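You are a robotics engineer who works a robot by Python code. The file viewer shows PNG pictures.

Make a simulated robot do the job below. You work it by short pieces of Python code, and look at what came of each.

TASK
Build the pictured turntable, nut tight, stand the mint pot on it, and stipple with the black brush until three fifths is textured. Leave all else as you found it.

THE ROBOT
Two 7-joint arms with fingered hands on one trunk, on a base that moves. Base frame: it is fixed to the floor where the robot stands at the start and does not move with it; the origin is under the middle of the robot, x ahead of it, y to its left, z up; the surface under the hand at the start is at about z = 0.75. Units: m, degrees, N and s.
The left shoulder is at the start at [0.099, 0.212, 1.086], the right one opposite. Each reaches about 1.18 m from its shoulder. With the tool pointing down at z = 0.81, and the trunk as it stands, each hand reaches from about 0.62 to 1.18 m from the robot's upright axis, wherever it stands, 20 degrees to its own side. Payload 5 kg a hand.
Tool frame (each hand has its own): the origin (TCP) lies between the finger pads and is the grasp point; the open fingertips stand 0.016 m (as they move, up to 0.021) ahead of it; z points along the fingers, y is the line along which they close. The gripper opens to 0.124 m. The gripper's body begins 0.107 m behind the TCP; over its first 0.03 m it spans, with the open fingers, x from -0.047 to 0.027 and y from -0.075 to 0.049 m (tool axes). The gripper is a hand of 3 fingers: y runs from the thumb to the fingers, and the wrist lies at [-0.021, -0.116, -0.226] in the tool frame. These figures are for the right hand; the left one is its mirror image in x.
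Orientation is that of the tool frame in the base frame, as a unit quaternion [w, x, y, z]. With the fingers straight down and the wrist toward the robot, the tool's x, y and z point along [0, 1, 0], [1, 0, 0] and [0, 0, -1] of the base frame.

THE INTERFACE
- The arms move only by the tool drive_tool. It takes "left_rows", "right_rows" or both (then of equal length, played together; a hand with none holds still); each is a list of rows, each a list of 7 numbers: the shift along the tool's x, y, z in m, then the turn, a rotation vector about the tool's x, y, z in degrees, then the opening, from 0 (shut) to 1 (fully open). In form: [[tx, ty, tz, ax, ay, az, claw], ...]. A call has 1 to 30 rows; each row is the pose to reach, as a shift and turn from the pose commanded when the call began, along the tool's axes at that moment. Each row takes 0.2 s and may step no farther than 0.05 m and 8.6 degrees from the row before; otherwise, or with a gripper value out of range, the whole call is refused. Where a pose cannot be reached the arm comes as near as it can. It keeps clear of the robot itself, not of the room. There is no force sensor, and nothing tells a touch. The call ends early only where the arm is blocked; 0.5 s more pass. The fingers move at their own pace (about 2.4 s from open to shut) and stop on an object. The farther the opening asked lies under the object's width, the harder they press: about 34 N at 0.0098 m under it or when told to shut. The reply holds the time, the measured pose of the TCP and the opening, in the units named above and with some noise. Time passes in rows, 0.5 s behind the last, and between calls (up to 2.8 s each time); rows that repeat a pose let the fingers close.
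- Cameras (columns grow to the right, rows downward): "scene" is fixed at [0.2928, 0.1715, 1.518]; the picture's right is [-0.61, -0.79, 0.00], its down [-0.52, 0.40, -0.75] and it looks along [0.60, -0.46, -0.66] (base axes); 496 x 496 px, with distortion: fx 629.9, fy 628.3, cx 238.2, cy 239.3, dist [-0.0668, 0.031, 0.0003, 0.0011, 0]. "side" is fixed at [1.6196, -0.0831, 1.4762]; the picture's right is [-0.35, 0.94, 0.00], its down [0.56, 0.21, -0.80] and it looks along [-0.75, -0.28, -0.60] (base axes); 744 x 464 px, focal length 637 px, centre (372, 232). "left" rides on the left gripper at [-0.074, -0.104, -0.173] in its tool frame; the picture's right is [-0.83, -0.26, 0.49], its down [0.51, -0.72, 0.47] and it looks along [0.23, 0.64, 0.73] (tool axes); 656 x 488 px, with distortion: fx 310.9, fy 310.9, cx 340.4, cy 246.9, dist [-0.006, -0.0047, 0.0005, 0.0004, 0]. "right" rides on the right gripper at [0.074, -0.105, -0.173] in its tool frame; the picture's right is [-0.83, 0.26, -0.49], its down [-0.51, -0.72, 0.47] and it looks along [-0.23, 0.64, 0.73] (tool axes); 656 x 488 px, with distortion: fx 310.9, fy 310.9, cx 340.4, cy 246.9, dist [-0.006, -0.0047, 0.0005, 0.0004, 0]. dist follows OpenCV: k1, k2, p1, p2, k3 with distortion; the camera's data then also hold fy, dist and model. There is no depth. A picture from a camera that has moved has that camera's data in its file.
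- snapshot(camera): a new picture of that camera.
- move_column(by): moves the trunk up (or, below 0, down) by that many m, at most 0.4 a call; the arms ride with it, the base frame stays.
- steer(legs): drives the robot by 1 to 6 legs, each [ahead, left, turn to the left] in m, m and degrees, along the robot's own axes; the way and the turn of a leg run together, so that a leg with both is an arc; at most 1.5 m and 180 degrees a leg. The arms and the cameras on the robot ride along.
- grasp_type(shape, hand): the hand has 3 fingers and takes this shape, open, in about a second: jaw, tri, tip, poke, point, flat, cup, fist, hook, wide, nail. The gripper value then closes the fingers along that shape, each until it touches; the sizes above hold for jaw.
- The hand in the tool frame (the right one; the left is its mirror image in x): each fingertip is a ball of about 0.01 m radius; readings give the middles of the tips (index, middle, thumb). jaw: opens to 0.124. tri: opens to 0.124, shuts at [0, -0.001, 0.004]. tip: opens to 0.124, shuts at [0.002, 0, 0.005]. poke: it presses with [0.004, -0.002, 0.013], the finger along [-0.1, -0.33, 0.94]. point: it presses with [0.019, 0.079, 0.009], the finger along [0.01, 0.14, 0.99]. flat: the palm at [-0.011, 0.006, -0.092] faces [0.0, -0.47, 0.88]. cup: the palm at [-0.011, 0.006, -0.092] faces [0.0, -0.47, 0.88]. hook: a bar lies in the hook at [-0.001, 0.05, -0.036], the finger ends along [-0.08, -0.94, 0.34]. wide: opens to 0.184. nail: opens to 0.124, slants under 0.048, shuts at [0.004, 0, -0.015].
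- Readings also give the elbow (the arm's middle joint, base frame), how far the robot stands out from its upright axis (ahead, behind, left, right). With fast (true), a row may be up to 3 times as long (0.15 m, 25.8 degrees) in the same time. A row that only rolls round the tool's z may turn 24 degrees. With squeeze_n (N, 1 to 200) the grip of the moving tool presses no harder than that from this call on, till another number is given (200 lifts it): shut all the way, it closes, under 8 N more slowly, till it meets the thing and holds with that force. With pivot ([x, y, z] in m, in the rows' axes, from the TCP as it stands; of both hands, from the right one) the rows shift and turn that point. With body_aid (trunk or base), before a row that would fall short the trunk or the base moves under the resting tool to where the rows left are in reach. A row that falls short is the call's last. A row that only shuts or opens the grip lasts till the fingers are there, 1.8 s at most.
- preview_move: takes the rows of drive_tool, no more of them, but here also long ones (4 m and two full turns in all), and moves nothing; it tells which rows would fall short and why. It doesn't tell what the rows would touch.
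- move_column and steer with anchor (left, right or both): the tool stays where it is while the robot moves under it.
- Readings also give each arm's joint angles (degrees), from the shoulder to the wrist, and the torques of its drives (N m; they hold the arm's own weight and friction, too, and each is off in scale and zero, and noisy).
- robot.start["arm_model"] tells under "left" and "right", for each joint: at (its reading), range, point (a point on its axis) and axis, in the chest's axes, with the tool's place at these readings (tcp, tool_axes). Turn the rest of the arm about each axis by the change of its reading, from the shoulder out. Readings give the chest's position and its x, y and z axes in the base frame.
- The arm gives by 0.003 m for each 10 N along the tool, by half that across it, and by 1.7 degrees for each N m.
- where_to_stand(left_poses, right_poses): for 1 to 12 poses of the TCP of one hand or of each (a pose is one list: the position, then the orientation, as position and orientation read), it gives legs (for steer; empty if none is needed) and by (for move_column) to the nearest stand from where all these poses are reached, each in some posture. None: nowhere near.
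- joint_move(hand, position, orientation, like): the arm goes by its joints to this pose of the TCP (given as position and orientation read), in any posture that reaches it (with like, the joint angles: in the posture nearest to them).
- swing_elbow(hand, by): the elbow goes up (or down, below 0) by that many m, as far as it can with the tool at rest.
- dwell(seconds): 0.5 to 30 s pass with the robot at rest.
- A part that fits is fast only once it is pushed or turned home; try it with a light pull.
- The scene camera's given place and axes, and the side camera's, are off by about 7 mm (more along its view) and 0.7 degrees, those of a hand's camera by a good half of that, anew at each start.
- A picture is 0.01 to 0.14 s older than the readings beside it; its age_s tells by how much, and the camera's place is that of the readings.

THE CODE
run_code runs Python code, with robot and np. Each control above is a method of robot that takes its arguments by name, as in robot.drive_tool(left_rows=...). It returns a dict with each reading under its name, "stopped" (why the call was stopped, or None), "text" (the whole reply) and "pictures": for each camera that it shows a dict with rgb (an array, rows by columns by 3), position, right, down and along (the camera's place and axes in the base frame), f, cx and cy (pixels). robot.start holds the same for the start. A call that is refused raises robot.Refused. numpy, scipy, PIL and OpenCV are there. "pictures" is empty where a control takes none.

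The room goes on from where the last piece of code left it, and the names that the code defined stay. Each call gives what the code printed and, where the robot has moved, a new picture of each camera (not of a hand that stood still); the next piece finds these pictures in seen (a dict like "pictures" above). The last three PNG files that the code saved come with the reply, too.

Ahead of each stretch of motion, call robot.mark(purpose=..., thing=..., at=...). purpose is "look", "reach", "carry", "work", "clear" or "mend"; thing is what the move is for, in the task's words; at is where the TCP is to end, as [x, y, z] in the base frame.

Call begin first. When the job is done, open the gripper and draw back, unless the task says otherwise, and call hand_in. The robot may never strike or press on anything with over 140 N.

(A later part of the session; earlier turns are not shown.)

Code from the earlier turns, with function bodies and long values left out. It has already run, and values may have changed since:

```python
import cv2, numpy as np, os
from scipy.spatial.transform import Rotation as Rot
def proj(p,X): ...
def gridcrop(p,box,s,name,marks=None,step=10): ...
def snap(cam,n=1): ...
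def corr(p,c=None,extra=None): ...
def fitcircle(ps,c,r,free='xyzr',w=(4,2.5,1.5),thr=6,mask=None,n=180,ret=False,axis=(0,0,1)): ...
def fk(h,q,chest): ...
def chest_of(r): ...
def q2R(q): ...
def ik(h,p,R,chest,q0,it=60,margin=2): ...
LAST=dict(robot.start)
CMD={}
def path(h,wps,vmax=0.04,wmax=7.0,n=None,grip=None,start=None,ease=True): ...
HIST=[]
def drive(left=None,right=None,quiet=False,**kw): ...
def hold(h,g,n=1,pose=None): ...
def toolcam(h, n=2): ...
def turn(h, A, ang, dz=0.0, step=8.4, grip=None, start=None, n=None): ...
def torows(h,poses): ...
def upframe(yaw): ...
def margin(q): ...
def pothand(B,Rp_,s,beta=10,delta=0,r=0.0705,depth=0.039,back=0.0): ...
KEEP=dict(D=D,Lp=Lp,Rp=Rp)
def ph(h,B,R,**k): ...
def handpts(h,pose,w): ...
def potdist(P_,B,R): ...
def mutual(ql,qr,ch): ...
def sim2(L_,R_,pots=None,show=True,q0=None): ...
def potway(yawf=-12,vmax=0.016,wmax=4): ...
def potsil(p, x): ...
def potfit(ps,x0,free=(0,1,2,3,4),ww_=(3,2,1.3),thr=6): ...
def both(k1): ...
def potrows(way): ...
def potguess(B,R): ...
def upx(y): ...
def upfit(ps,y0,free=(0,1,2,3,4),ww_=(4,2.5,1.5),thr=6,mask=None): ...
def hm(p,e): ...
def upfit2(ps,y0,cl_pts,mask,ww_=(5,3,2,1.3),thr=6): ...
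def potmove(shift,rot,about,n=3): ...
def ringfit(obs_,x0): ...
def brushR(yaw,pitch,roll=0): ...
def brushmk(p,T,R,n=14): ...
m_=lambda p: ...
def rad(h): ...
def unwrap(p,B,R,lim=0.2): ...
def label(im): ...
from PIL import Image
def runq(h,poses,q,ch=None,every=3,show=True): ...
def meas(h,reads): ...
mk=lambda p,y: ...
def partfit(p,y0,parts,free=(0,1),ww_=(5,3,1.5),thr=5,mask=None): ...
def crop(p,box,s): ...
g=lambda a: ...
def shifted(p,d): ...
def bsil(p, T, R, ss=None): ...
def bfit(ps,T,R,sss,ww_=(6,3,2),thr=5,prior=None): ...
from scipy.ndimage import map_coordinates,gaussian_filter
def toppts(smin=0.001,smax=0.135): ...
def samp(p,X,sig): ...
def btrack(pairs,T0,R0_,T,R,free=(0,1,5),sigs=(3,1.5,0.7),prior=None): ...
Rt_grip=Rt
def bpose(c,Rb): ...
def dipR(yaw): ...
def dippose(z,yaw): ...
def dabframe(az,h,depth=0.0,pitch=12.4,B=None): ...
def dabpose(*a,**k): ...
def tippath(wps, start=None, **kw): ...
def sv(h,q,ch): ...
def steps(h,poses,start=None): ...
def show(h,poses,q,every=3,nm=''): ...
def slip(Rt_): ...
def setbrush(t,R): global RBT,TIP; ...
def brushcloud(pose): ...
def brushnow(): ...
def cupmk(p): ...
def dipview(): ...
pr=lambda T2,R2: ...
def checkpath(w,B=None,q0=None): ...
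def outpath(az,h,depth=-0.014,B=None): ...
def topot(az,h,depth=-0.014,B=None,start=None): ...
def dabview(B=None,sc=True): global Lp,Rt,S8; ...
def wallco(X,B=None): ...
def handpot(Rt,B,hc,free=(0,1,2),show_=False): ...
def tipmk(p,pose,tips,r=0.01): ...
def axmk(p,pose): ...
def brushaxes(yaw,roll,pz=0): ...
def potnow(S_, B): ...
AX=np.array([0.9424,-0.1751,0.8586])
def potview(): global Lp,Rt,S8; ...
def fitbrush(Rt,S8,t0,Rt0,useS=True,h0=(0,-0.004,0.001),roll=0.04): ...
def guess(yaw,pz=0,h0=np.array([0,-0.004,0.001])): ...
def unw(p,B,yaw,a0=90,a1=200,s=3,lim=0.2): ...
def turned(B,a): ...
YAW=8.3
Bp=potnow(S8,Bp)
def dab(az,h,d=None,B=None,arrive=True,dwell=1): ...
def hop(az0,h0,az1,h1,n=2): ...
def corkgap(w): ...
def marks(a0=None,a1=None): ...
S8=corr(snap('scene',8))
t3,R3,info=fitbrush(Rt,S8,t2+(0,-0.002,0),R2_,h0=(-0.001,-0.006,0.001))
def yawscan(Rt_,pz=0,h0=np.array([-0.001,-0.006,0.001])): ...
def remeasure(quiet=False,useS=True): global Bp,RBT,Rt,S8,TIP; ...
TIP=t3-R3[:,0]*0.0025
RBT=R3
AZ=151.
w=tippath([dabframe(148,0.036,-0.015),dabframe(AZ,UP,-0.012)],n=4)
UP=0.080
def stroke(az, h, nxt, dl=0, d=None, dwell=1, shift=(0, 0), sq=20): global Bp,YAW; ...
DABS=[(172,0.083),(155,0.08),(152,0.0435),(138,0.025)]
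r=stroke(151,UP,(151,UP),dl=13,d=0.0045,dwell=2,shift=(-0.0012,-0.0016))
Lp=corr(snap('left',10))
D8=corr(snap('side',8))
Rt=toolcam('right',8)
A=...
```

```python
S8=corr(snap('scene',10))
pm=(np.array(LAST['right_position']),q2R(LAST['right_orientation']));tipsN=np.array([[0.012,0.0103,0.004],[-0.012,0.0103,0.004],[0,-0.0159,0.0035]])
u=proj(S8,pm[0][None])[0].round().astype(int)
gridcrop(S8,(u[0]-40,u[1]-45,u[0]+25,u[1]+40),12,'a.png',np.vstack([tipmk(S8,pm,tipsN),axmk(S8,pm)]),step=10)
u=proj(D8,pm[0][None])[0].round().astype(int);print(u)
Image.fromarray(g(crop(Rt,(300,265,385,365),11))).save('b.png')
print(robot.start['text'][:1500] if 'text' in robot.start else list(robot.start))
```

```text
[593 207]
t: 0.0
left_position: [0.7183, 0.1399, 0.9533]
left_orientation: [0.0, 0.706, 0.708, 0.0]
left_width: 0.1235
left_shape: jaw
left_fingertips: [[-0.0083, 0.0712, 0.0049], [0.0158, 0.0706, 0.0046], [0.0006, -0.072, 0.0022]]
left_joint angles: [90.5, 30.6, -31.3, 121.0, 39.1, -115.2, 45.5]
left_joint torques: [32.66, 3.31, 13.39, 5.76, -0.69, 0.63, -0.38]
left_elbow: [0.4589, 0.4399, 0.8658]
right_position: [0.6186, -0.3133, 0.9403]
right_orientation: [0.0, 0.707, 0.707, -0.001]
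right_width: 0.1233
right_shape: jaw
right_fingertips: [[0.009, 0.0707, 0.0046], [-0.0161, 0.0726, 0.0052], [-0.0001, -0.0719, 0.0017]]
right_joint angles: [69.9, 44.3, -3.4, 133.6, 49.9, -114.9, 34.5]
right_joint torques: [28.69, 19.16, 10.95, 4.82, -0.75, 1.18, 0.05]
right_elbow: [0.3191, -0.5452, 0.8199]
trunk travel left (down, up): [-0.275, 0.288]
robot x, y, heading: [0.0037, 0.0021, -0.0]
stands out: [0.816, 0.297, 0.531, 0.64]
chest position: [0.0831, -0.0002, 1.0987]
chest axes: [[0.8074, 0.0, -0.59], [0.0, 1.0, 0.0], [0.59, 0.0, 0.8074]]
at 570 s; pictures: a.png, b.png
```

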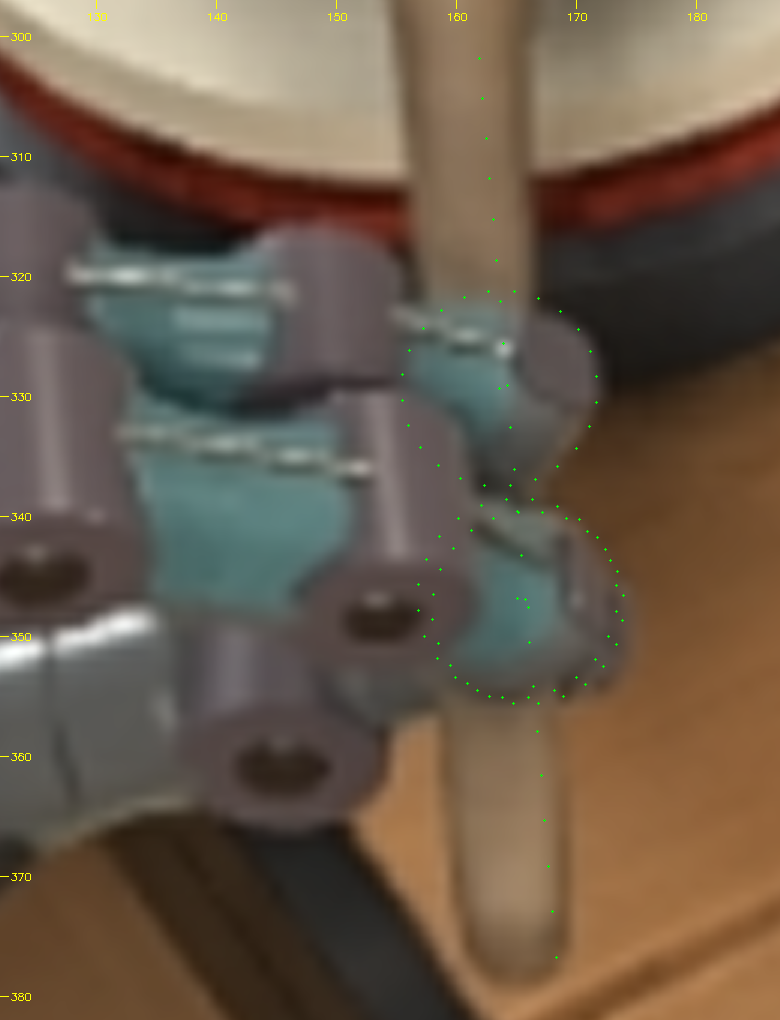

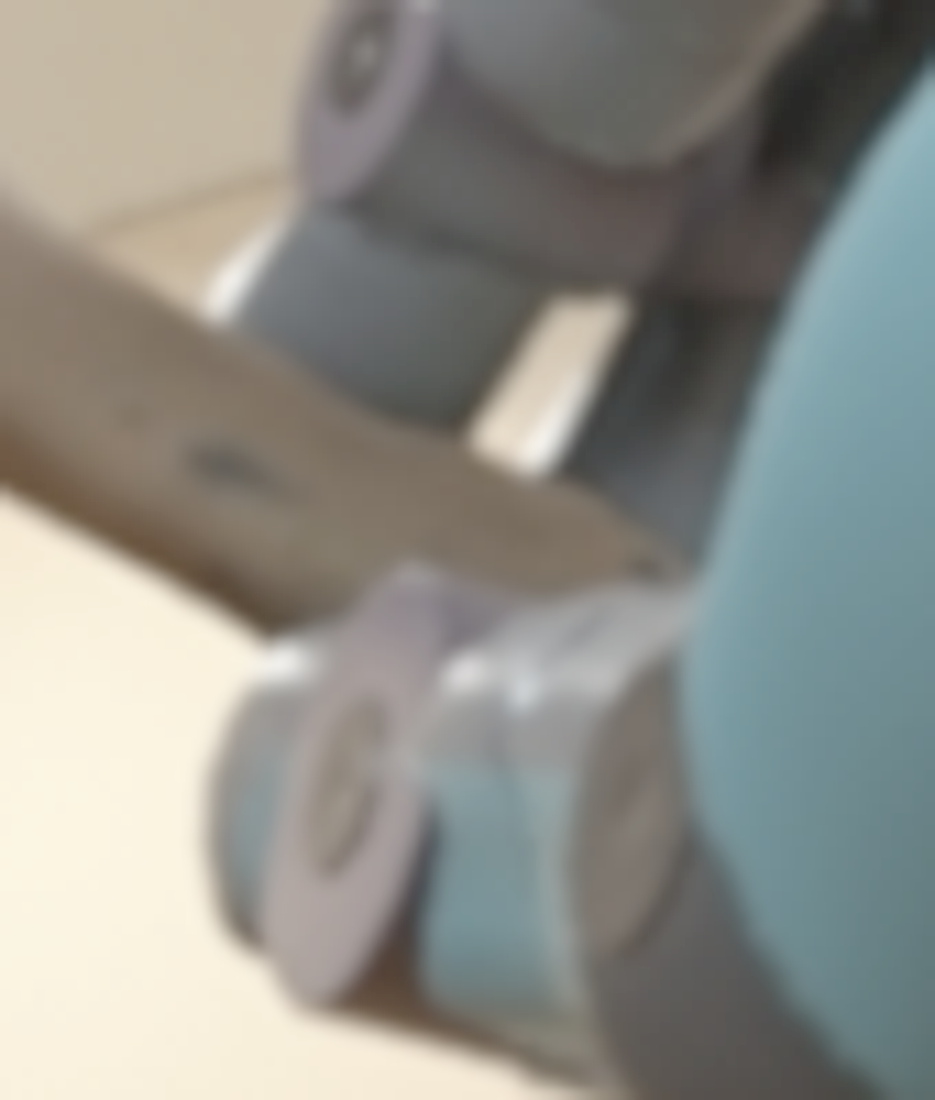

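```python
for x in HIST[-22:]:
    d=x[2];print(round(d['t'],1),d['left_width'],d['right_width'],end=' | ')
print()
for nm,p in (('t537',KEEP['S_pot']),('t557',KEEP['S_pre']),('t560',KEEP['S_146']),('t563',KEEP['S_t0']),('now',S8)):
    mk_=lambda lim:(lambda p,pts,x:(proj(p,pts)[:,1]>lim)&((np.abs(proj(p,pts)[:,0]-158)>22)))
    a=fitcircle([p],(0.9424,-0.1751,0.8586),0.074,'xy',mask=mk_(236))[0];b=fitcircle([p],(0.9424,-0.1751,0.805),0.0822,'xy',mask=mk_(262))[0];c_=fitcircle([p],(0.9424,-0.1751,0.7763),0.0879,'xy',mask=mk_(290))[0]
    print(nm,'cork',a[:2].round(4),'white',b[:2].round(4),'base',c_[:2].round(4))
print('cork',fitcircle([S8,D8],AX,0.074,'xyz'))
print('white',fitcircle([S8,D8],(0.9424,-0.175,0.805),0.0822,'xyz'))
print('base',fitcircle([S8,D8],(0.9424,-0.175,0.7763),0.0879,'xyz'))
y,info=upfit([S8,D8],np.r_[Bp,0,0]);print(y,np.degrees(y[3:]),info)
A=np.hstack([g(crop(p,(415,290,500,400),7)) for p in (KEEP['D_lift'],D8)]);Image.fromarray(A).save('a.png')
```

```text
531.7 0.0048 0.0072 | 531.7 0.0048 0.0072 | 533.4 0.0056 0.0452 | 533.4 0.0056 0.0452 | 536.7 0.006 0.045 | 538.2 0.0051 0.0369 | 539.5 0.0036 0.0162 | 540.8 0.0046 0.0124 | 547.6 0.0052 0.012 | 549.4 0.0053 0.0122 | 550.5 0.0053 0.0122 | 552.3 0.0053 0.0122 | 557.5 0.0053 0.0115 | 558.9 0.0052 0.012 | 560.2 0.0013 0.0099 | 563.3 0.0006 0.0106 | 564.8 0.0012 0.0101 | 564.8 0.0012 0.0101 | 566.4 0.0002 0.0079 | 567.7 0.0008 0.0081 | 570.2 0.0 0.006 | 570.2 0.0 0.006 | 
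t537 cork [ 0.9424 -0.175 ] white [ 0.9429 -0.1746] base [ 0.9422 -0.1756]
t557 cork [ 0.9436 -0.1751] white [ 0.9437 -0.1748] base [ 0.9429 -0.1758]
t560 cork [ 0.9433 -0.1748] white [ 0.9432 -0.1744] base [ 0.9429 -0.1758]
t563 cork [ 0.9437 -0.175 ] white [ 0.9435 -0.1746] base [ 0.9429 -0.1758]
now cork [ 0.9441 -0.174 ] white [ 0.9435 -0.1748] base [ 0.9431 -0.1757]
cork (array([ 0.9457, -0.1752,  0.8565,  0.074 ]), (254, 0.25))
white (array([ 0.9439, -0.1751,  0.8046,  0.0822]), (256, 0.18))
base (array([ 0.9426, -0.1754,  0.7769,  0.0879]), (245, 0.31))
[ 0.9452 -0.1711  0.8607  0.0071 -0.0017] [ 0.4071 -0.0993] (267, 0.4)
at 570 s; pictures: a.png
```

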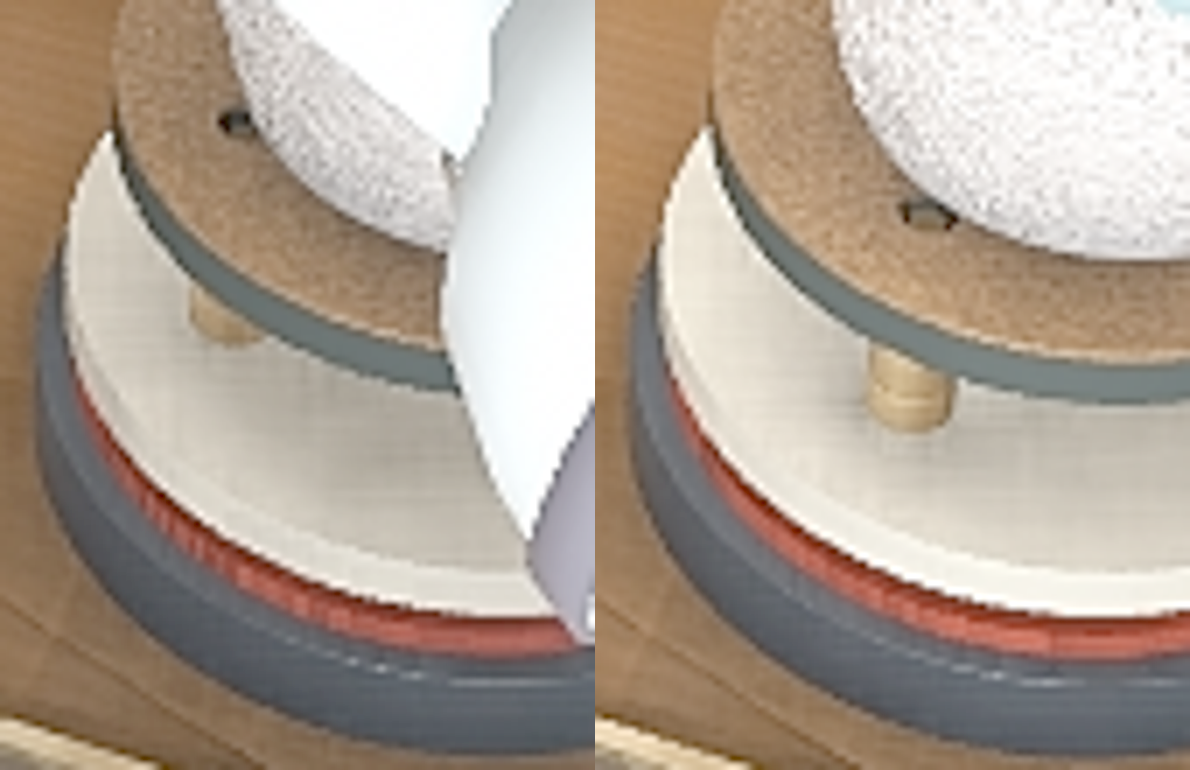

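```python
YAW=19.8
GR,GL=0.029,0.026
def setg(w,g_): return [(p,R,g_) for p,R,_ in w]
# keep the earlier, sound estimate of the brush's sideways lean half in
dl=12;B1=turned(Bp,dl)
wl=setg(turn('left',AX,dl,n=4),GL);wl=[(p+np.r_[-0.001,-0.0005,0]*(i+1)/4,R,g_) for i,(p,R,g_) in enumerate(wl)]
wr=setg(tippath([dabframe(151,0.042,-0.014,B=B1)],n=4),GR)
r=drive(left=wl,right=wr,squeeze_n=30);YAW+=dl;Bp=B1
print(r['left_fingertips'],r['right_fingertips'],r['left_joint angles'])
print(remeasure());marks()
gridcrop(S8,(100,200,210,320),8,'a.png',None,step=20)
```

```text
left: cmd [ 1.0004 -0.1354  0.9723] meas-cmd mm [ 0.3 -0.4  0.7] rot [0.  0.1 0.3] w 0.0025 elbow [1.41 0.31 1.07]
right: cmd [ 0.7418 -0.0582  0.874 ] meas-cmd mm [-1.2  0.5  1.3] rot [-0.1 -0.4  0.1] w 0.0061 elbow [0.57 0.47 0.81]
[[-0.0131, 0.0062, 0.0047], [0.0136, 0.0056, 0.0038], [0.0006, -0.0147, 0.0031]] [[0.0121, 0.0092, 0.0043], [-0.0119, 0.011, 0.0046], [0.0018, -0.0163, 0.0038]] [64.1, 52.7, -43.4, 113.8, -118.7, 50.8, 163.9]
tip [157.9  -1.8   3.7] yaw 1.8 (scan 1.6, 95) moved [ 0.1  0.  -2.2] handle [-1.  -6.7  1.3] w 0.0061 pot [ 0.9409 -0.1681]
True
at 571 s; pictures: scene, right, left, side, b.png, c.png, a.png
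```

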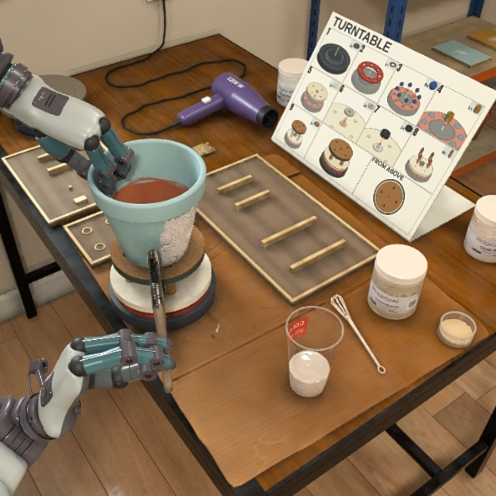

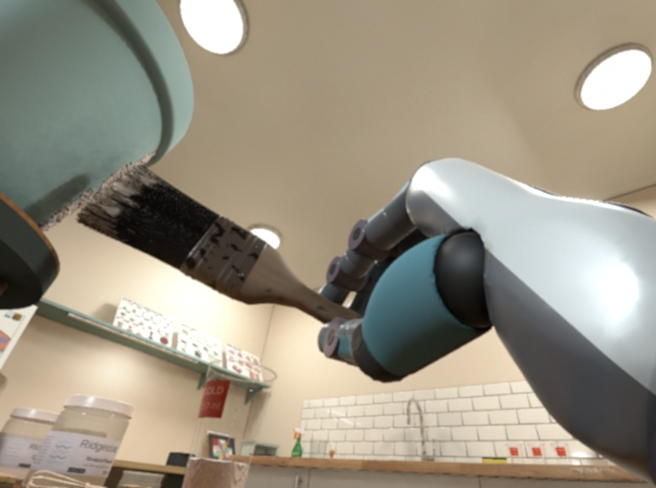

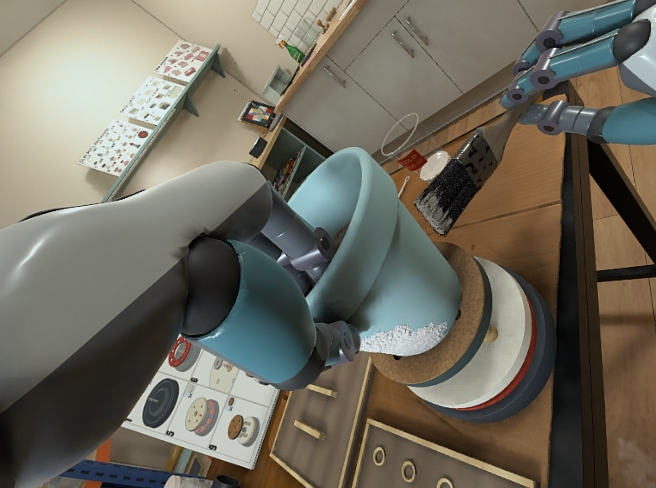

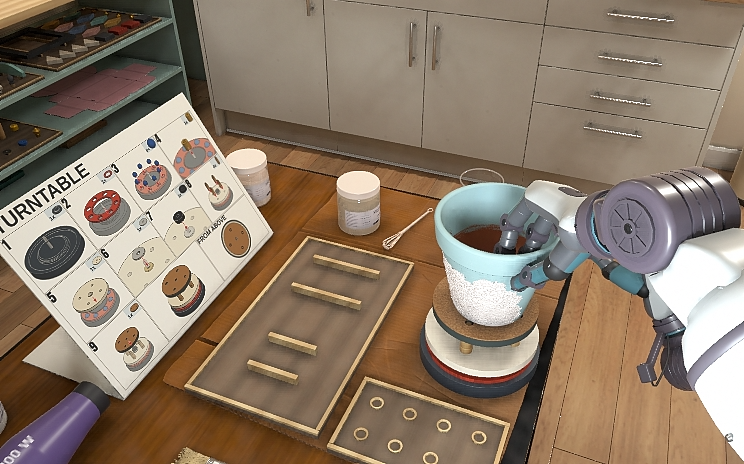

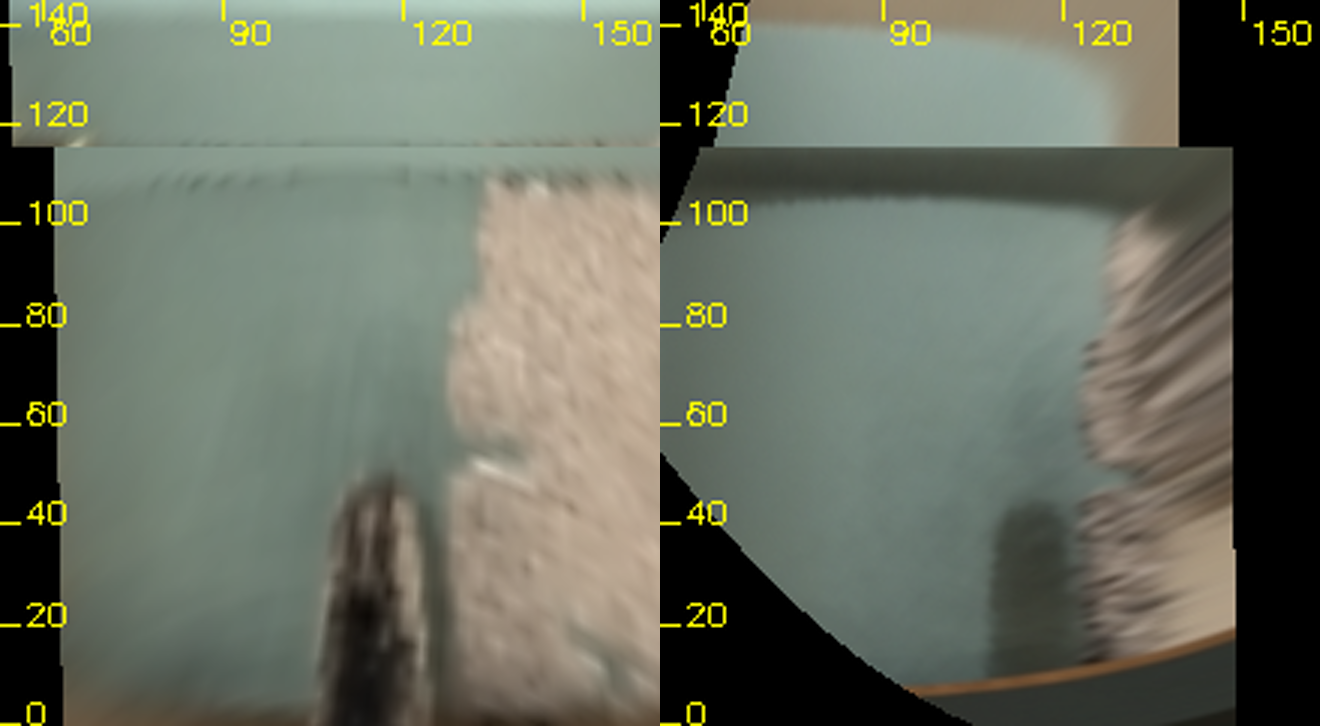

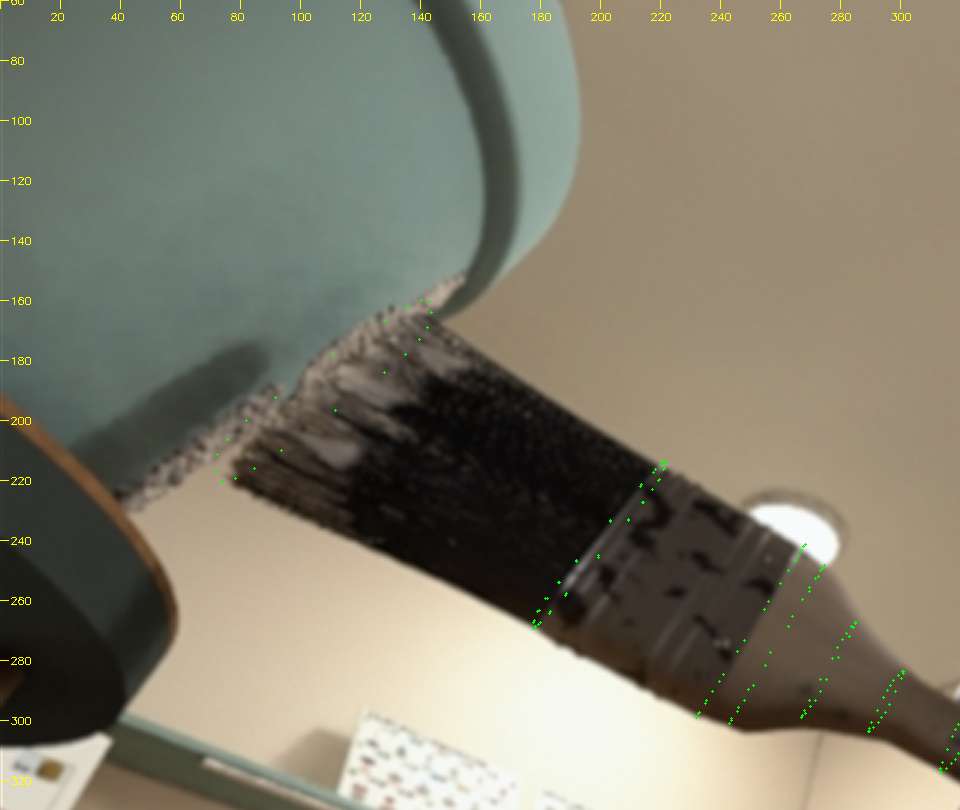

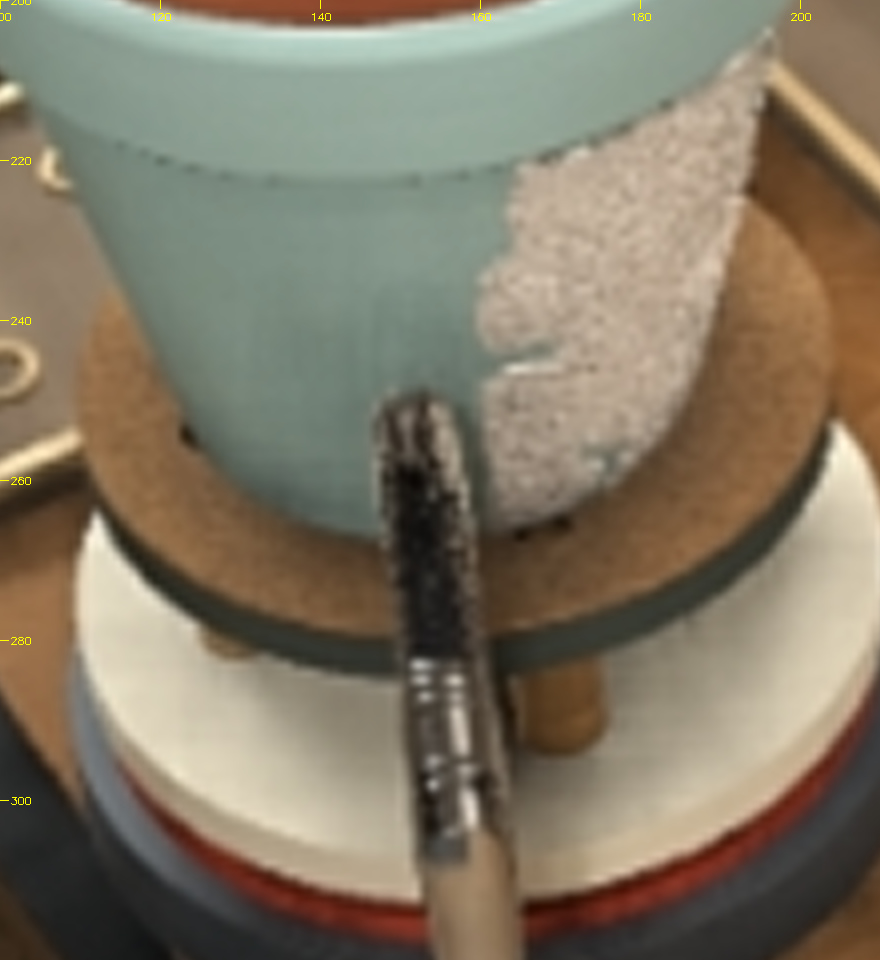

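```python
Lp=corr(snap('left',12))
pm=(np.array(LAST['right_position']),q2R(LAST['right_orientation']))
T,R=brushnow()
gridcrop(Lp,(485,60,565,145),12,'a.png',None,step=10)
gridcrop(Lp,(400,50,570,250),6,'b.png',np.vstack([brushmk(Lp,T+R[:,0]*0.0025,R,n=20),tipmk(Lp,CMD['right'],np.array(LAST['right_fingertips']))]),step=10)
print((Lp['position']-pm[0])@pm[1])
D8=corr(snap('side',8));u=proj(D8,pm[0][None])[0];print(u)
```

```text
[ 0.2657  0.1719 -0.2191]
[586.9449 228.0694]
at 571 s; pictures: a.png, b.png
```

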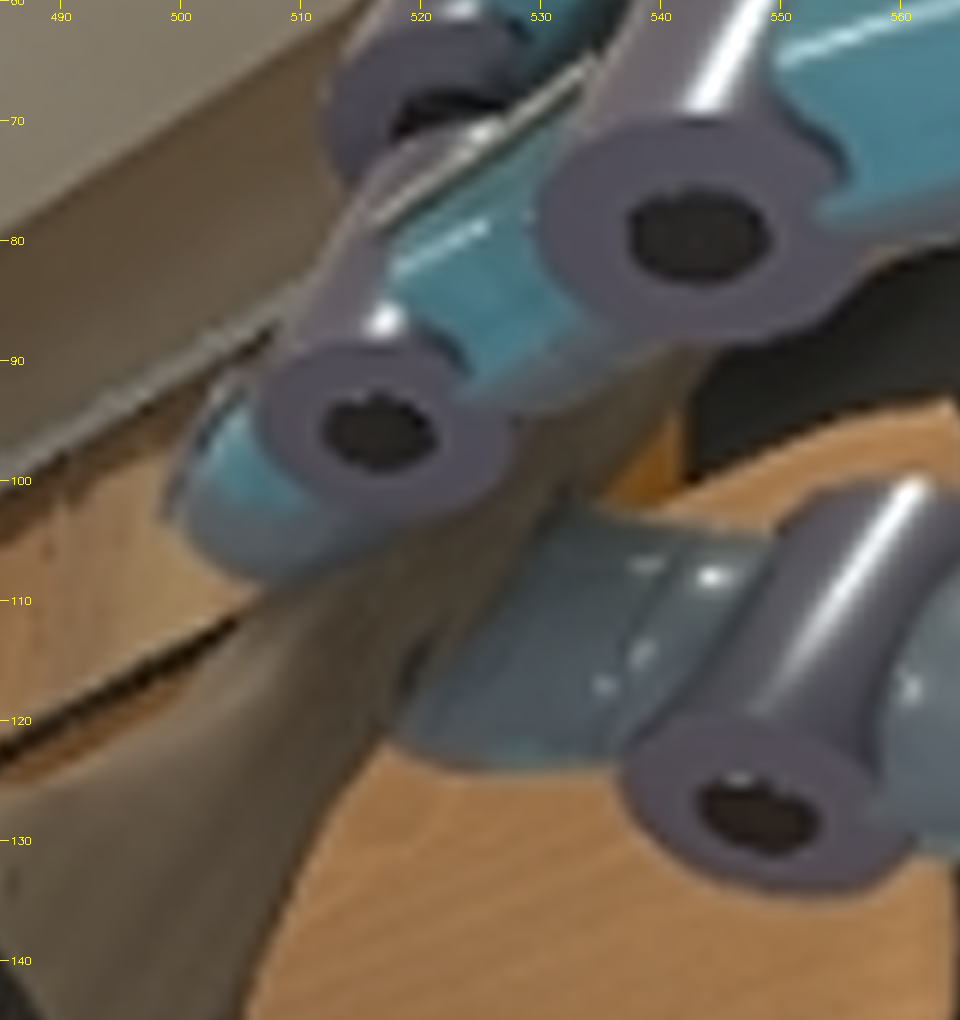

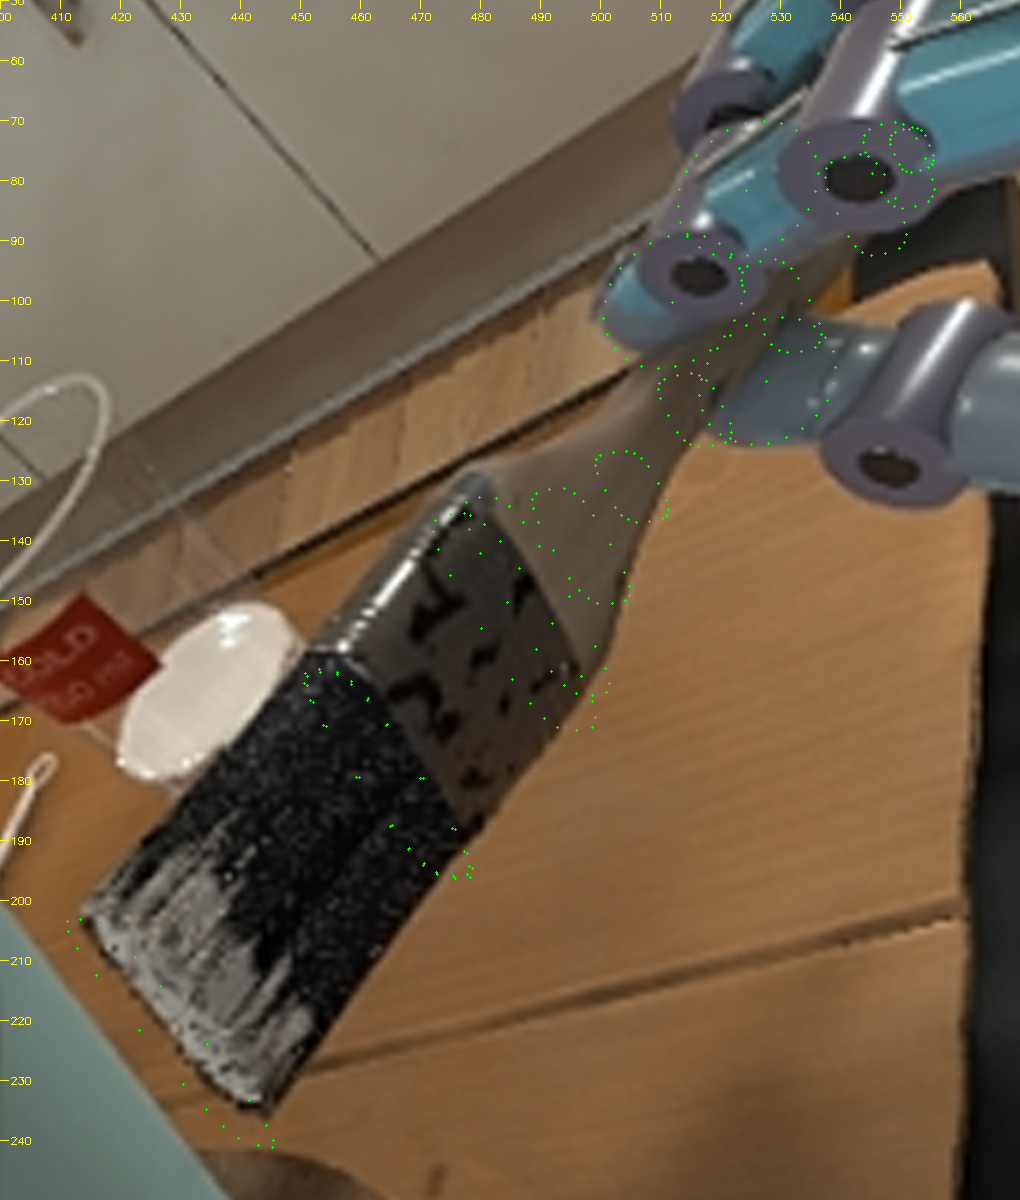

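```python
for h in ('left','right'):
    print(h);o=[]
    for x in HIST:
        if x[0]!=h: continue
        d=x[2];o.append('%.0f:%s:%.1f'%(d['t'],d[h+'_shape'][:3],d[h+'_width']*1000))
    print(' '.join(o))
```

```text
left
17:wid:178.1 20:wid:158.3 24:wid:157.1 26:wid:170.8 28:wid:171.4 31:tip:34.5 34:tip:13.8 37:tip:11.8 39:tip:37.5 42:tip:16.5 46:tip:23.6 50:tip:12.8 53:tip:28.0 57:tip:13.4 61:tip:27.7 64:tip:15.8 68:tip:25.7 72:tip:12.8 75:tip:28.1 78:tip:17.3 82:tip:28.4 84:tip:30.3 87:tip:15.5 90:tip:13.2 92:tip:26.2 95:tip:35.9 97:tip:16.7 100:tip:14.7 101:tip:14.7 102:tip:14.7 104:tip:14.7 107:tip:35.0 110:wid:183.4 113:wid:164.5 114:wid:153.9 117:wid:161.2 120:wid:168.9 121:wid:165.9 122:wid:154.2 125:wid:183.4 130:wid:170.0 135:wid:183.5 138:wid:183.3 149:tip:49.6 150:tip:49.7 151:tip:50.3 153:tip:52.3 157:tip:50.4 158:tip:49.9 159:tip:50.6 160:tip:50.1 162:tip:50.5 164:tip:44.0 167:tip:19.8 168:tip:9.4 171:nai:43.0 173:nai:42.7 174:nai:26.3 175:nai:22.7 179:nai:22.7 180:nai:22.7 181:nai:22.7 183:nai:40.2 186:nai:40.2 188:nai:40.2 190:nai:25.2 192:nai:24.5 195:nai:24.5 197:nai:24.5 198:nai:24.5 199:nai:23.8 200:nai:24.2 200:nai:24.9 203:nai:24.7 204:nai:49.3 211:nai:48.4 217:nai:23.4 222:nai:44.0 228:nai:23.3 234:nai:44.9 240:nai:24.9 245:nai:45.0 251:nai:23.8 257:nai:44.6 263:nai:23.6 268:nai:44.2 275:nai:14.6 280:nai:44.8 287:nai:0.0 289:nai:0.0 292:tri:52.4 294:tri:21.0 296:tri:19.5 302:tri:56.9 303:tri:57.3 309:tri:15.6 312:tri:68.4 316:tri:57.8 319:tri:57.8 320:tri:44.3 324:tri:16.9 330:tri:61.8 333:nai:43.7 334:nai:22.5 335:nai:22.5 337:nai:23.4 338:nai:23.4 340:nai:22.6 343:nai:51.9 346:tri:37.5 348:tri:21.7 349:tri:16.0 350:tri:15.6 352:tri:15.6 354:tri:51.8 360:tip:35.5 363:tip:14.5 365:tip:13.3 368:tip:13.3 369:tip:13.3 370:tip:13.2 371:tip:13.4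 373:tip:8.8 375:tip:0.3 382:tip:49.5 386:tri:33.7 387:tri:9.1 389:tri:7.9 391:tri:8.2 393:tri:26.5 394:tri:7.9 395:tri:2.8 396:tri:2.9 397:tri:0.3 400:tri:29.3 402:tri:38.3 406:tri:6.3 410:tri:7.8 411:tri:8.0 412:tri:8.0 413:tri:8.0 414:tri:8.0 415:tri:5.6 415:tri:5.5 417:tri:5.6 421:tri:2.8 422:tri:2.8 423:tri:3.6 424:tri:2.3 427:tri:24.7 428:tri:24.7 433:nai:28.6 434:nai:26.3 436:nai:10.9 438:nai:10.8 442:nai:10.9 444:nai:10.9 444:nai:10.9 446:nai:35.0 450:nai:34.6 453:tri:41.3 456:tri:8.9 461:tri:7.3 462:tri:7.5 463:tri:7.5 464:tri:7.6 465:tri:25.4 469:tri:39.3 473:tri:9.3 477:tri:8.2 478:tri:7.1 479:tri:7.1 480:tri:7.2 481:tri:26.8 485:tri:117.0 488:wid:172.8 490:wid:142.5 491:wid:142.5 495:wid:142.0 496:wid:143.2 497:wid:142.0 499:wid:141.6 501:wid:171.1 518:tri:44.0 519:tri:44.0 522:tri:6.5 524:tri:5.6 529:tri:4.9 530:tri:4.9 532:tri:4.8 533:tri:5.6 565:tri:1.2 570:tri:0.0 571:tri:2.5
right
17:jaw:123.7 138:jaw:123.7 149:tip:49.1 150:tip:49.1 151:tip:50.6 153:tip:49.6 157:tip:48.1 158:tip:49.0 159:tip:50.2 160:tip:49.8 162:tip:46.6 164:tip:47.7 518:tri:44.8 519:tri:44.8 522:tri:8.5 524:tri:8.0 529:tri:7.1 530:tri:7.1 532:tri:7.2 533:tri:45.2 537:tri:45.0 538:tri:36.9 540:tri:16.2 541:tri:12.4 548:tri:12.0 549:tri:12.2 550:tri:12.2 552:tri:12.2 558:tri:11.5 559:tri:12.0 560:tri:9.9 563:tri:10.6 565:tri:10.1 566:tri:7.9 568:tri:8.1 570:tri:6.0 571:tri:6.1
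at 571 s; pictures: none, as the robot has not moved
```

```python
ql=np.array(LAST['left_joint angles']);ch=chest_of(LAST)
y,info=upfit([S8,D8],np.r_[Bp,0,0]);print(y,np.degrees(y[3:]),info)
Bq=np.r_[y[:2],0.8615]
def collar(B,az,beta,delta,back=0.0): return pothand(B,upframe(az),1,beta,delta,r=0.078,depth=0.016,back=back)
P_,R_=CMD['left'];print('now az',np.degrees(np.arctan2(*(P_-Bq)[1::-1])),'vs model',np.degrees(Rot.from_matrix(R_@pothand(Bq,upframe(35),1,16,16)[1].T).as_rotvec()).round(1),(P_-pothand(Bq,upframe(35),1,16,16)[0]).round(4))
for beta in (0,8,16,24):
  for delta in (-10,0,8,16,24):
    # swing back until a limit, then forward until a limit
    q=ql.copy();lo_=None
    for az in range(34,-120,-4):
        f_=min(1,(34-az)/30);q2,e=ik('left',*collar(Bq,az,16+(beta-16)*f_,16+(delta-16)*f_),ch,q,40)
        if e>1e-3 or margin(q2)<4 or sv('left',q2,ch)<0.06: break
        q=q2;lo_=az
    if lo_ is None: continue
    qlo=q.copy();hi_=lo_;xm=0
    for az in range(lo_,160,4):
        q2,e=ik('left',*collar(Bq,az,beta,delta),ch,q,40)
        if e>1e-3 or margin(q2)<4 or sv('left',q2,ch)<0.06: break
        q=q2;hi_=az;xm=max(xm,fk('left',q,ch)[2][3][0])
    print(beta,delta,'range',lo_,hi_,hi_-lo_,qlo.round(),q.round(),'xmax %.2f'%xm)
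```

```text
[ 0.9429 -0.17    0.8605  0.0095  0.003 ] [0.5451 0.1711] (267, 0.39)
now az 31.055322928381745 vs model [-0.3 -2.1 -0.1] [-0.0005 -0.0073  0.0011]
0 -10 range -30 34 64 [ 95.  24. -58.  52. -81. 110.  94.] [ 79.  48. -50.  98. -92.  72. 166.] xmax 1.38
0 0 range -42 34 76 [ 95.  24. -57.  54. -81. 109.  80.] [  78.   50.  -51.  104. -102.   69.  168.] xmax 1.39
0 8 range -54 30 84 [ 96.  23. -58.  52. -81. 110.  65.] [  77.   50.  -51.  107. -107.   68.  164.] xmax 1.39
0 16 range -62 30 92 [ 95.  23. -57.  52. -79. 110.  54.] [  76.   51.  -51.  112. -115.   67.  165.] xmax 1.40
0 24 range -70 30 100 [ 95.  22. -56.  49. -77. 111.  43.] [  74.   51.  -51.  116. -125.   66.  167.] xmax 1.40
8 -10 range -26 34 60 [ 93.  25. -54.  50. -75. 109.  96.] [ 74.  51. -47. 100. -89.  63. 163.] xmax 1.40
8 0 range -38 34 72 [ 94.  24. -55.  49. -76. 110.  81.] [ 74.  53. -48. 106. -99.  60. 165.] xmax 1.41
8 8 range -46 34 80 [ 94.  24. -54.  49. -76. 110.  70.] [  73.   53.  -48.  110. -108.   59.  166.] xmax 1.41
8 16 range -50 30 80 [ 93.  25. -53.  51. -74. 108.  63.] [  72.   54.  -48.  112. -112.   57.  161.] xmax 1.41
8 24 range -58 30 88 [ 93.  24. -53.  48. -73. 110.  51.] [  69.   54.  -48.  116. -121.   56.  163.] xmax 1.42
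16 -10 range -26 38 64 [ 93.  24. -52.  45. -70. 110.  95.] [ 69.  55. -45. 105. -90.  52. 166.] xmax 1.42
16 0 range -34 38 72 [ 93.  24. -52.  46. -71. 110.  82.] [  69.   56.  -46.  110. -101.   50.  168.] xmax 1.42
16 8 range -38 34 72 [ 92.  25. -51.  48. -70. 109.  75.] [  68.   56.  -46.  111. -104.   49.  162.] xmax 1.42
16 16 range -42 34 76 [ 91.  26. -50.  50. -69. 108.  67.] [  66.   56.  -45.  115. -113.   48.  163.] xmax 1.43
16 24 range -50 34 84 [ 92.  24. -50.  46. -68. 111.  55.] [  64.   56.  -44.  118. -123.   47.  164.] xmax 1.43
24 -10 range -22 38 60 [ 90.  26. -49.  45. -65. 108.  97.] [ 64.  57. -43. 107. -86.  43. 161.] xmax 1.43
24 0 range -30 38 68 [ 91.  25. -49.  43. -66. 110.  84.] [ 64.  58. -44. 111. -97.  40. 163.] xmax 1.44
24 8 range -34 38 72 [ 90.  25. -48.  45. -65. 110.  76.] [  63.   58.  -44.  114. -106.   39.  165.] xmax 1.44
24 16 range -38 38 76 [ 90.  25. -48.  45. -65. 110.  68.] [  61.   58.  -43.  117. -116.   38.  166.] xmax 1.44
24 24 range -42 38 80 [ 89.  25. -47.  45. -64. 110.  59.] [  58.   57.  -41.  120. -126.   39.  166.] xmax 1.44
at 571 s; pictures: none, as the robot has not moved
```

```python
BE,DE=5,19
PL0,RL0=CMD['left']
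offL=PL0-pothand(Bq,upframe(np.degrees(np.arctan2(*(PL0-Bq)[1::-1]))),1,16,16)[0];print('offset',offL.round(4))
AZL=-57
azs=np.linspace(28,AZL,9)
wps=[(PL0+(0,0,0.012),RL0)]+[collar(Bq,a,16+(BE-16)*min(1,(i+1)/4),16+(DE-16)*min(1,(i+1)/4),back=0.002) for i,a in enumerate(azs[:-1])]+[collar(Bq,AZL,BE,DE)]
wl=[(PL0,RL0,0.34)]+path('left',wps,vmax=0.03,wmax=7.5,grip=0.34)
N=len(wl);print(N,steps('left',wl))
AZ=172
wr=tippath([dabframe(161,0.046,-0.02),dabframe(AZ,0.046,-0.02)],n=8);wr=setg(hold('right',GR,1)+wr,GR);wr+=[wr[-1]]*(N-len(wr))
q=sim2(wl,wr,pots=[(Bq,np.eye(3))]*N)
o,Q=checkpath(wr)
print(robot.preview_move(left_rows=torows('left',wl),right_rows=torows('right',wr))['text'][:60])
```

```text
offset [-0.0033 -0.0032  0.0011]
16 [0.018 6.796]
     err margin q6 fingers-pot arm-pot | the same right | mutual
[[  0.      8.666  50.674   0.007   0.019   0.     32.393  81.479   0.152   0.157   0.222]
 [  0.      8.327  51.602   0.002   0.03    0.     33.268  80.531   0.154   0.158   0.228]
 [  0.     19.174  52.449   0.012   0.046   0.     35.335  78.314   0.157   0.16    0.24 ]
 [  0.     30.033  55.104   0.013   0.046   0.     37.222  76.227   0.159   0.162   0.248]
 [  0.     39.953  58.943   0.012   0.045   0.     38.877  74.298   0.16    0.163   0.254]
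 [  0.     44.739  63.392   0.012   0.045   0.     40.428  72.459   0.16    0.163   0.259]
 [  0.     47.029  67.971   0.012   0.045   0.     41.878  70.694   0.16    0.163   0.261]
 [  0.     42.362  72.638   0.013   0.045   0.     43.095  69.157   0.16    0.163   0.261]
 [  0.     37.446  77.554   0.012   0.045   0.     43.501  68.624   0.16    0.162   0.261]
 [  0.     32.302  82.698   0.012   0.045   0.     43.501  68.624   0.16    0.162   0.261]
 [  0.     27.074  87.926   0.013   0.045   0.     43.501  68.624   0.16    0.162   0.26 ]
 [  0.     21.865  93.135   0.012   0.045   0.     43.501  68.624   0.16    0.162   0.259]
 [  0.     16.747  98.253   0.012   0.045   0.     43.501  68.624   0.16    0.162   0.257]
 [  0.     11.792 103.208   0.013   0.044   0.     43.501  68.624   0.16    0.162   0.254]
 [  0.      7.51  107.49    0.013   0.043   0.     43.501  68.624   0.16    0.162   0.251]
 [  0.      6.049 108.951   0.012   0.043   0.     43.501  68.624   0.16    0.162   0.25 ]]
left [ 94.  24. -55.  51. -75. 109.  56.] [1.21 0.11 1.16]
right [ 33.  21. -43.  88.  65.  69. -47.] [0.48 0.43 0.84]
 n 16 sv min 0.136 dqmax 3 margin 32 cam 0.47 table 0.047 end [ 33.  21. -43.  88.  65.  69. -47.] [0.48 0.43 0.84]
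brush: cup pot turntable | hand: cup pot turntable | other arm
[0.074 0.012 0.017 0.07  0.148 0.13  0.223] [8 0 0 8 0 0 0] steps [0.014 2.982]
every row is in reach
left fingertips at the last pose, as n
at 571 s; pictures: scene, side
```

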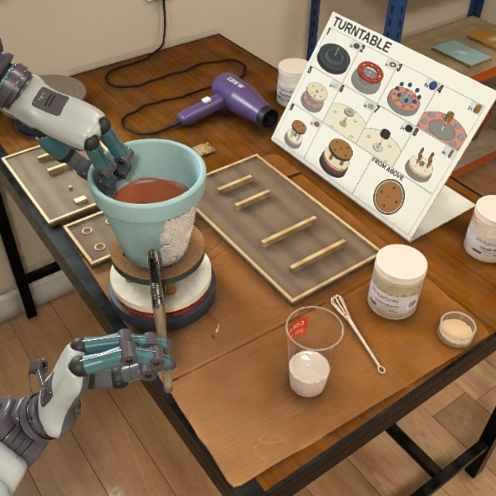

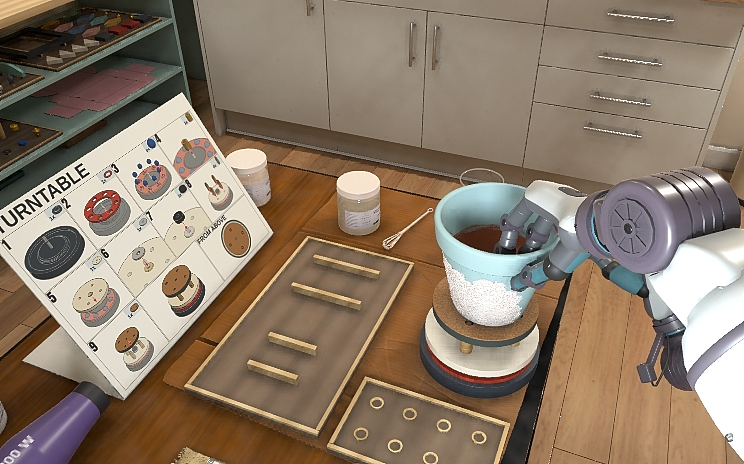

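```python
ur=(PL0-Bq)*[1,1,0];ur/=np.linalg.norm(ur)
wps[0]=(PL0+(0,0,0.008)+0.008*ur,RL0)
wl=[(PL0,RL0,0.34),(PL0+(0,0,0.004)+0.006*ur,RL0,0.34)]+path('left',wps[1:],start=(PL0+(0,0,0.004)+0.006*ur,RL0),vmax=0.03,wmax=7.5,grip=0.34)
N=len(wl);print([(potdist(handpts('left',p[:2],0.01+0.34*0.062)[0],Bq,np.eye(3))-handpts('left',p[:2],0.03)[1]).min().round(3) for p in wl[:5]])
wr=tippath([dabframe(161,0.046,-0.02),dabframe(AZ,0.046,-0.02)],n=8);wr=setg(hold('right',GR,1)+wr,GR);wr+=[wr[-1]]*(N-len(wr))
robot.mark(purpose='reach',thing='mint pot (new hold on its rim, to turn it further)',at=[float(x) for x in wl[-1][0]])
KEEP['S_32']=S8;KEEP['D_32']=D8;KEEP['L_32']=Lp;B32=Bp.copy();Y32=YAW
r=drive(left=wl,right=wr);print(r['left_joint angles'],r['right_fingertips'])
print(remeasure());D8=corr(snap('side',6));Lp=corr(snap('left',4))
y,info=upfit([S8,D8],np.r_[Bq,0,0]);print(y,np.degrees(y[3:]),info)
print('cork',fitcircle([S8],AX,0.074,'xy'))
Image.fromarray(np.hstack([unw(KEEP['S_32'],B32,YAW,50,180),unw(S8,Bp,YAW,50,180)])).save('b.png')
gridcrop(S8,(80,110,230,340),5,'a.png',None,step=20)
```

```text
[np.float64(0.007), np.float64(0.01), np.float64(0.01), np.float64(0.012), np.float64(0.012)]
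left: cmd [ 0.9867 -0.235   0.9943] meas-cmd mm [-0.1  1.6 -0.6] rot [-0.3 -0.   0. ] w 0.0416 elbow [1.22 0.11 1.16]
right: cmd [ 0.7076 -0.1337  0.8763] meas-cmd mm [-0.9 -0.2 -1.4] rot [-0.  -0.2 -0.2] w 0.0071 elbow [0.47 0.43 0.84]
[94.9, 25.2, -58.2, 51.2, -72.6, 107.5, 55.5] [[0.0116, 0.0098, 0.0045], [-0.0133, 0.011, 0.0032], [0.002, -0.0168, 0.0032]]
tip [157.9  -2.6   2.6] yaw 1.5 (scan 0.6, 77) moved [ 0.  -0.7 -1.1] handle [-1.  -6.7  1.8] w 0.0071 pot [ 0.9409 -0.1681]
True
[ 0.9414 -0.1692  0.861   0.0405 -0.019 ] [ 2.3217 -1.0906] (214, 0.27)
cork (array([ 0.942 , -0.1729,  0.8586,  0.074 ]), (116, 0.23))
at 576 s; pictures: scene, right, left, side, b.png, a.png
```

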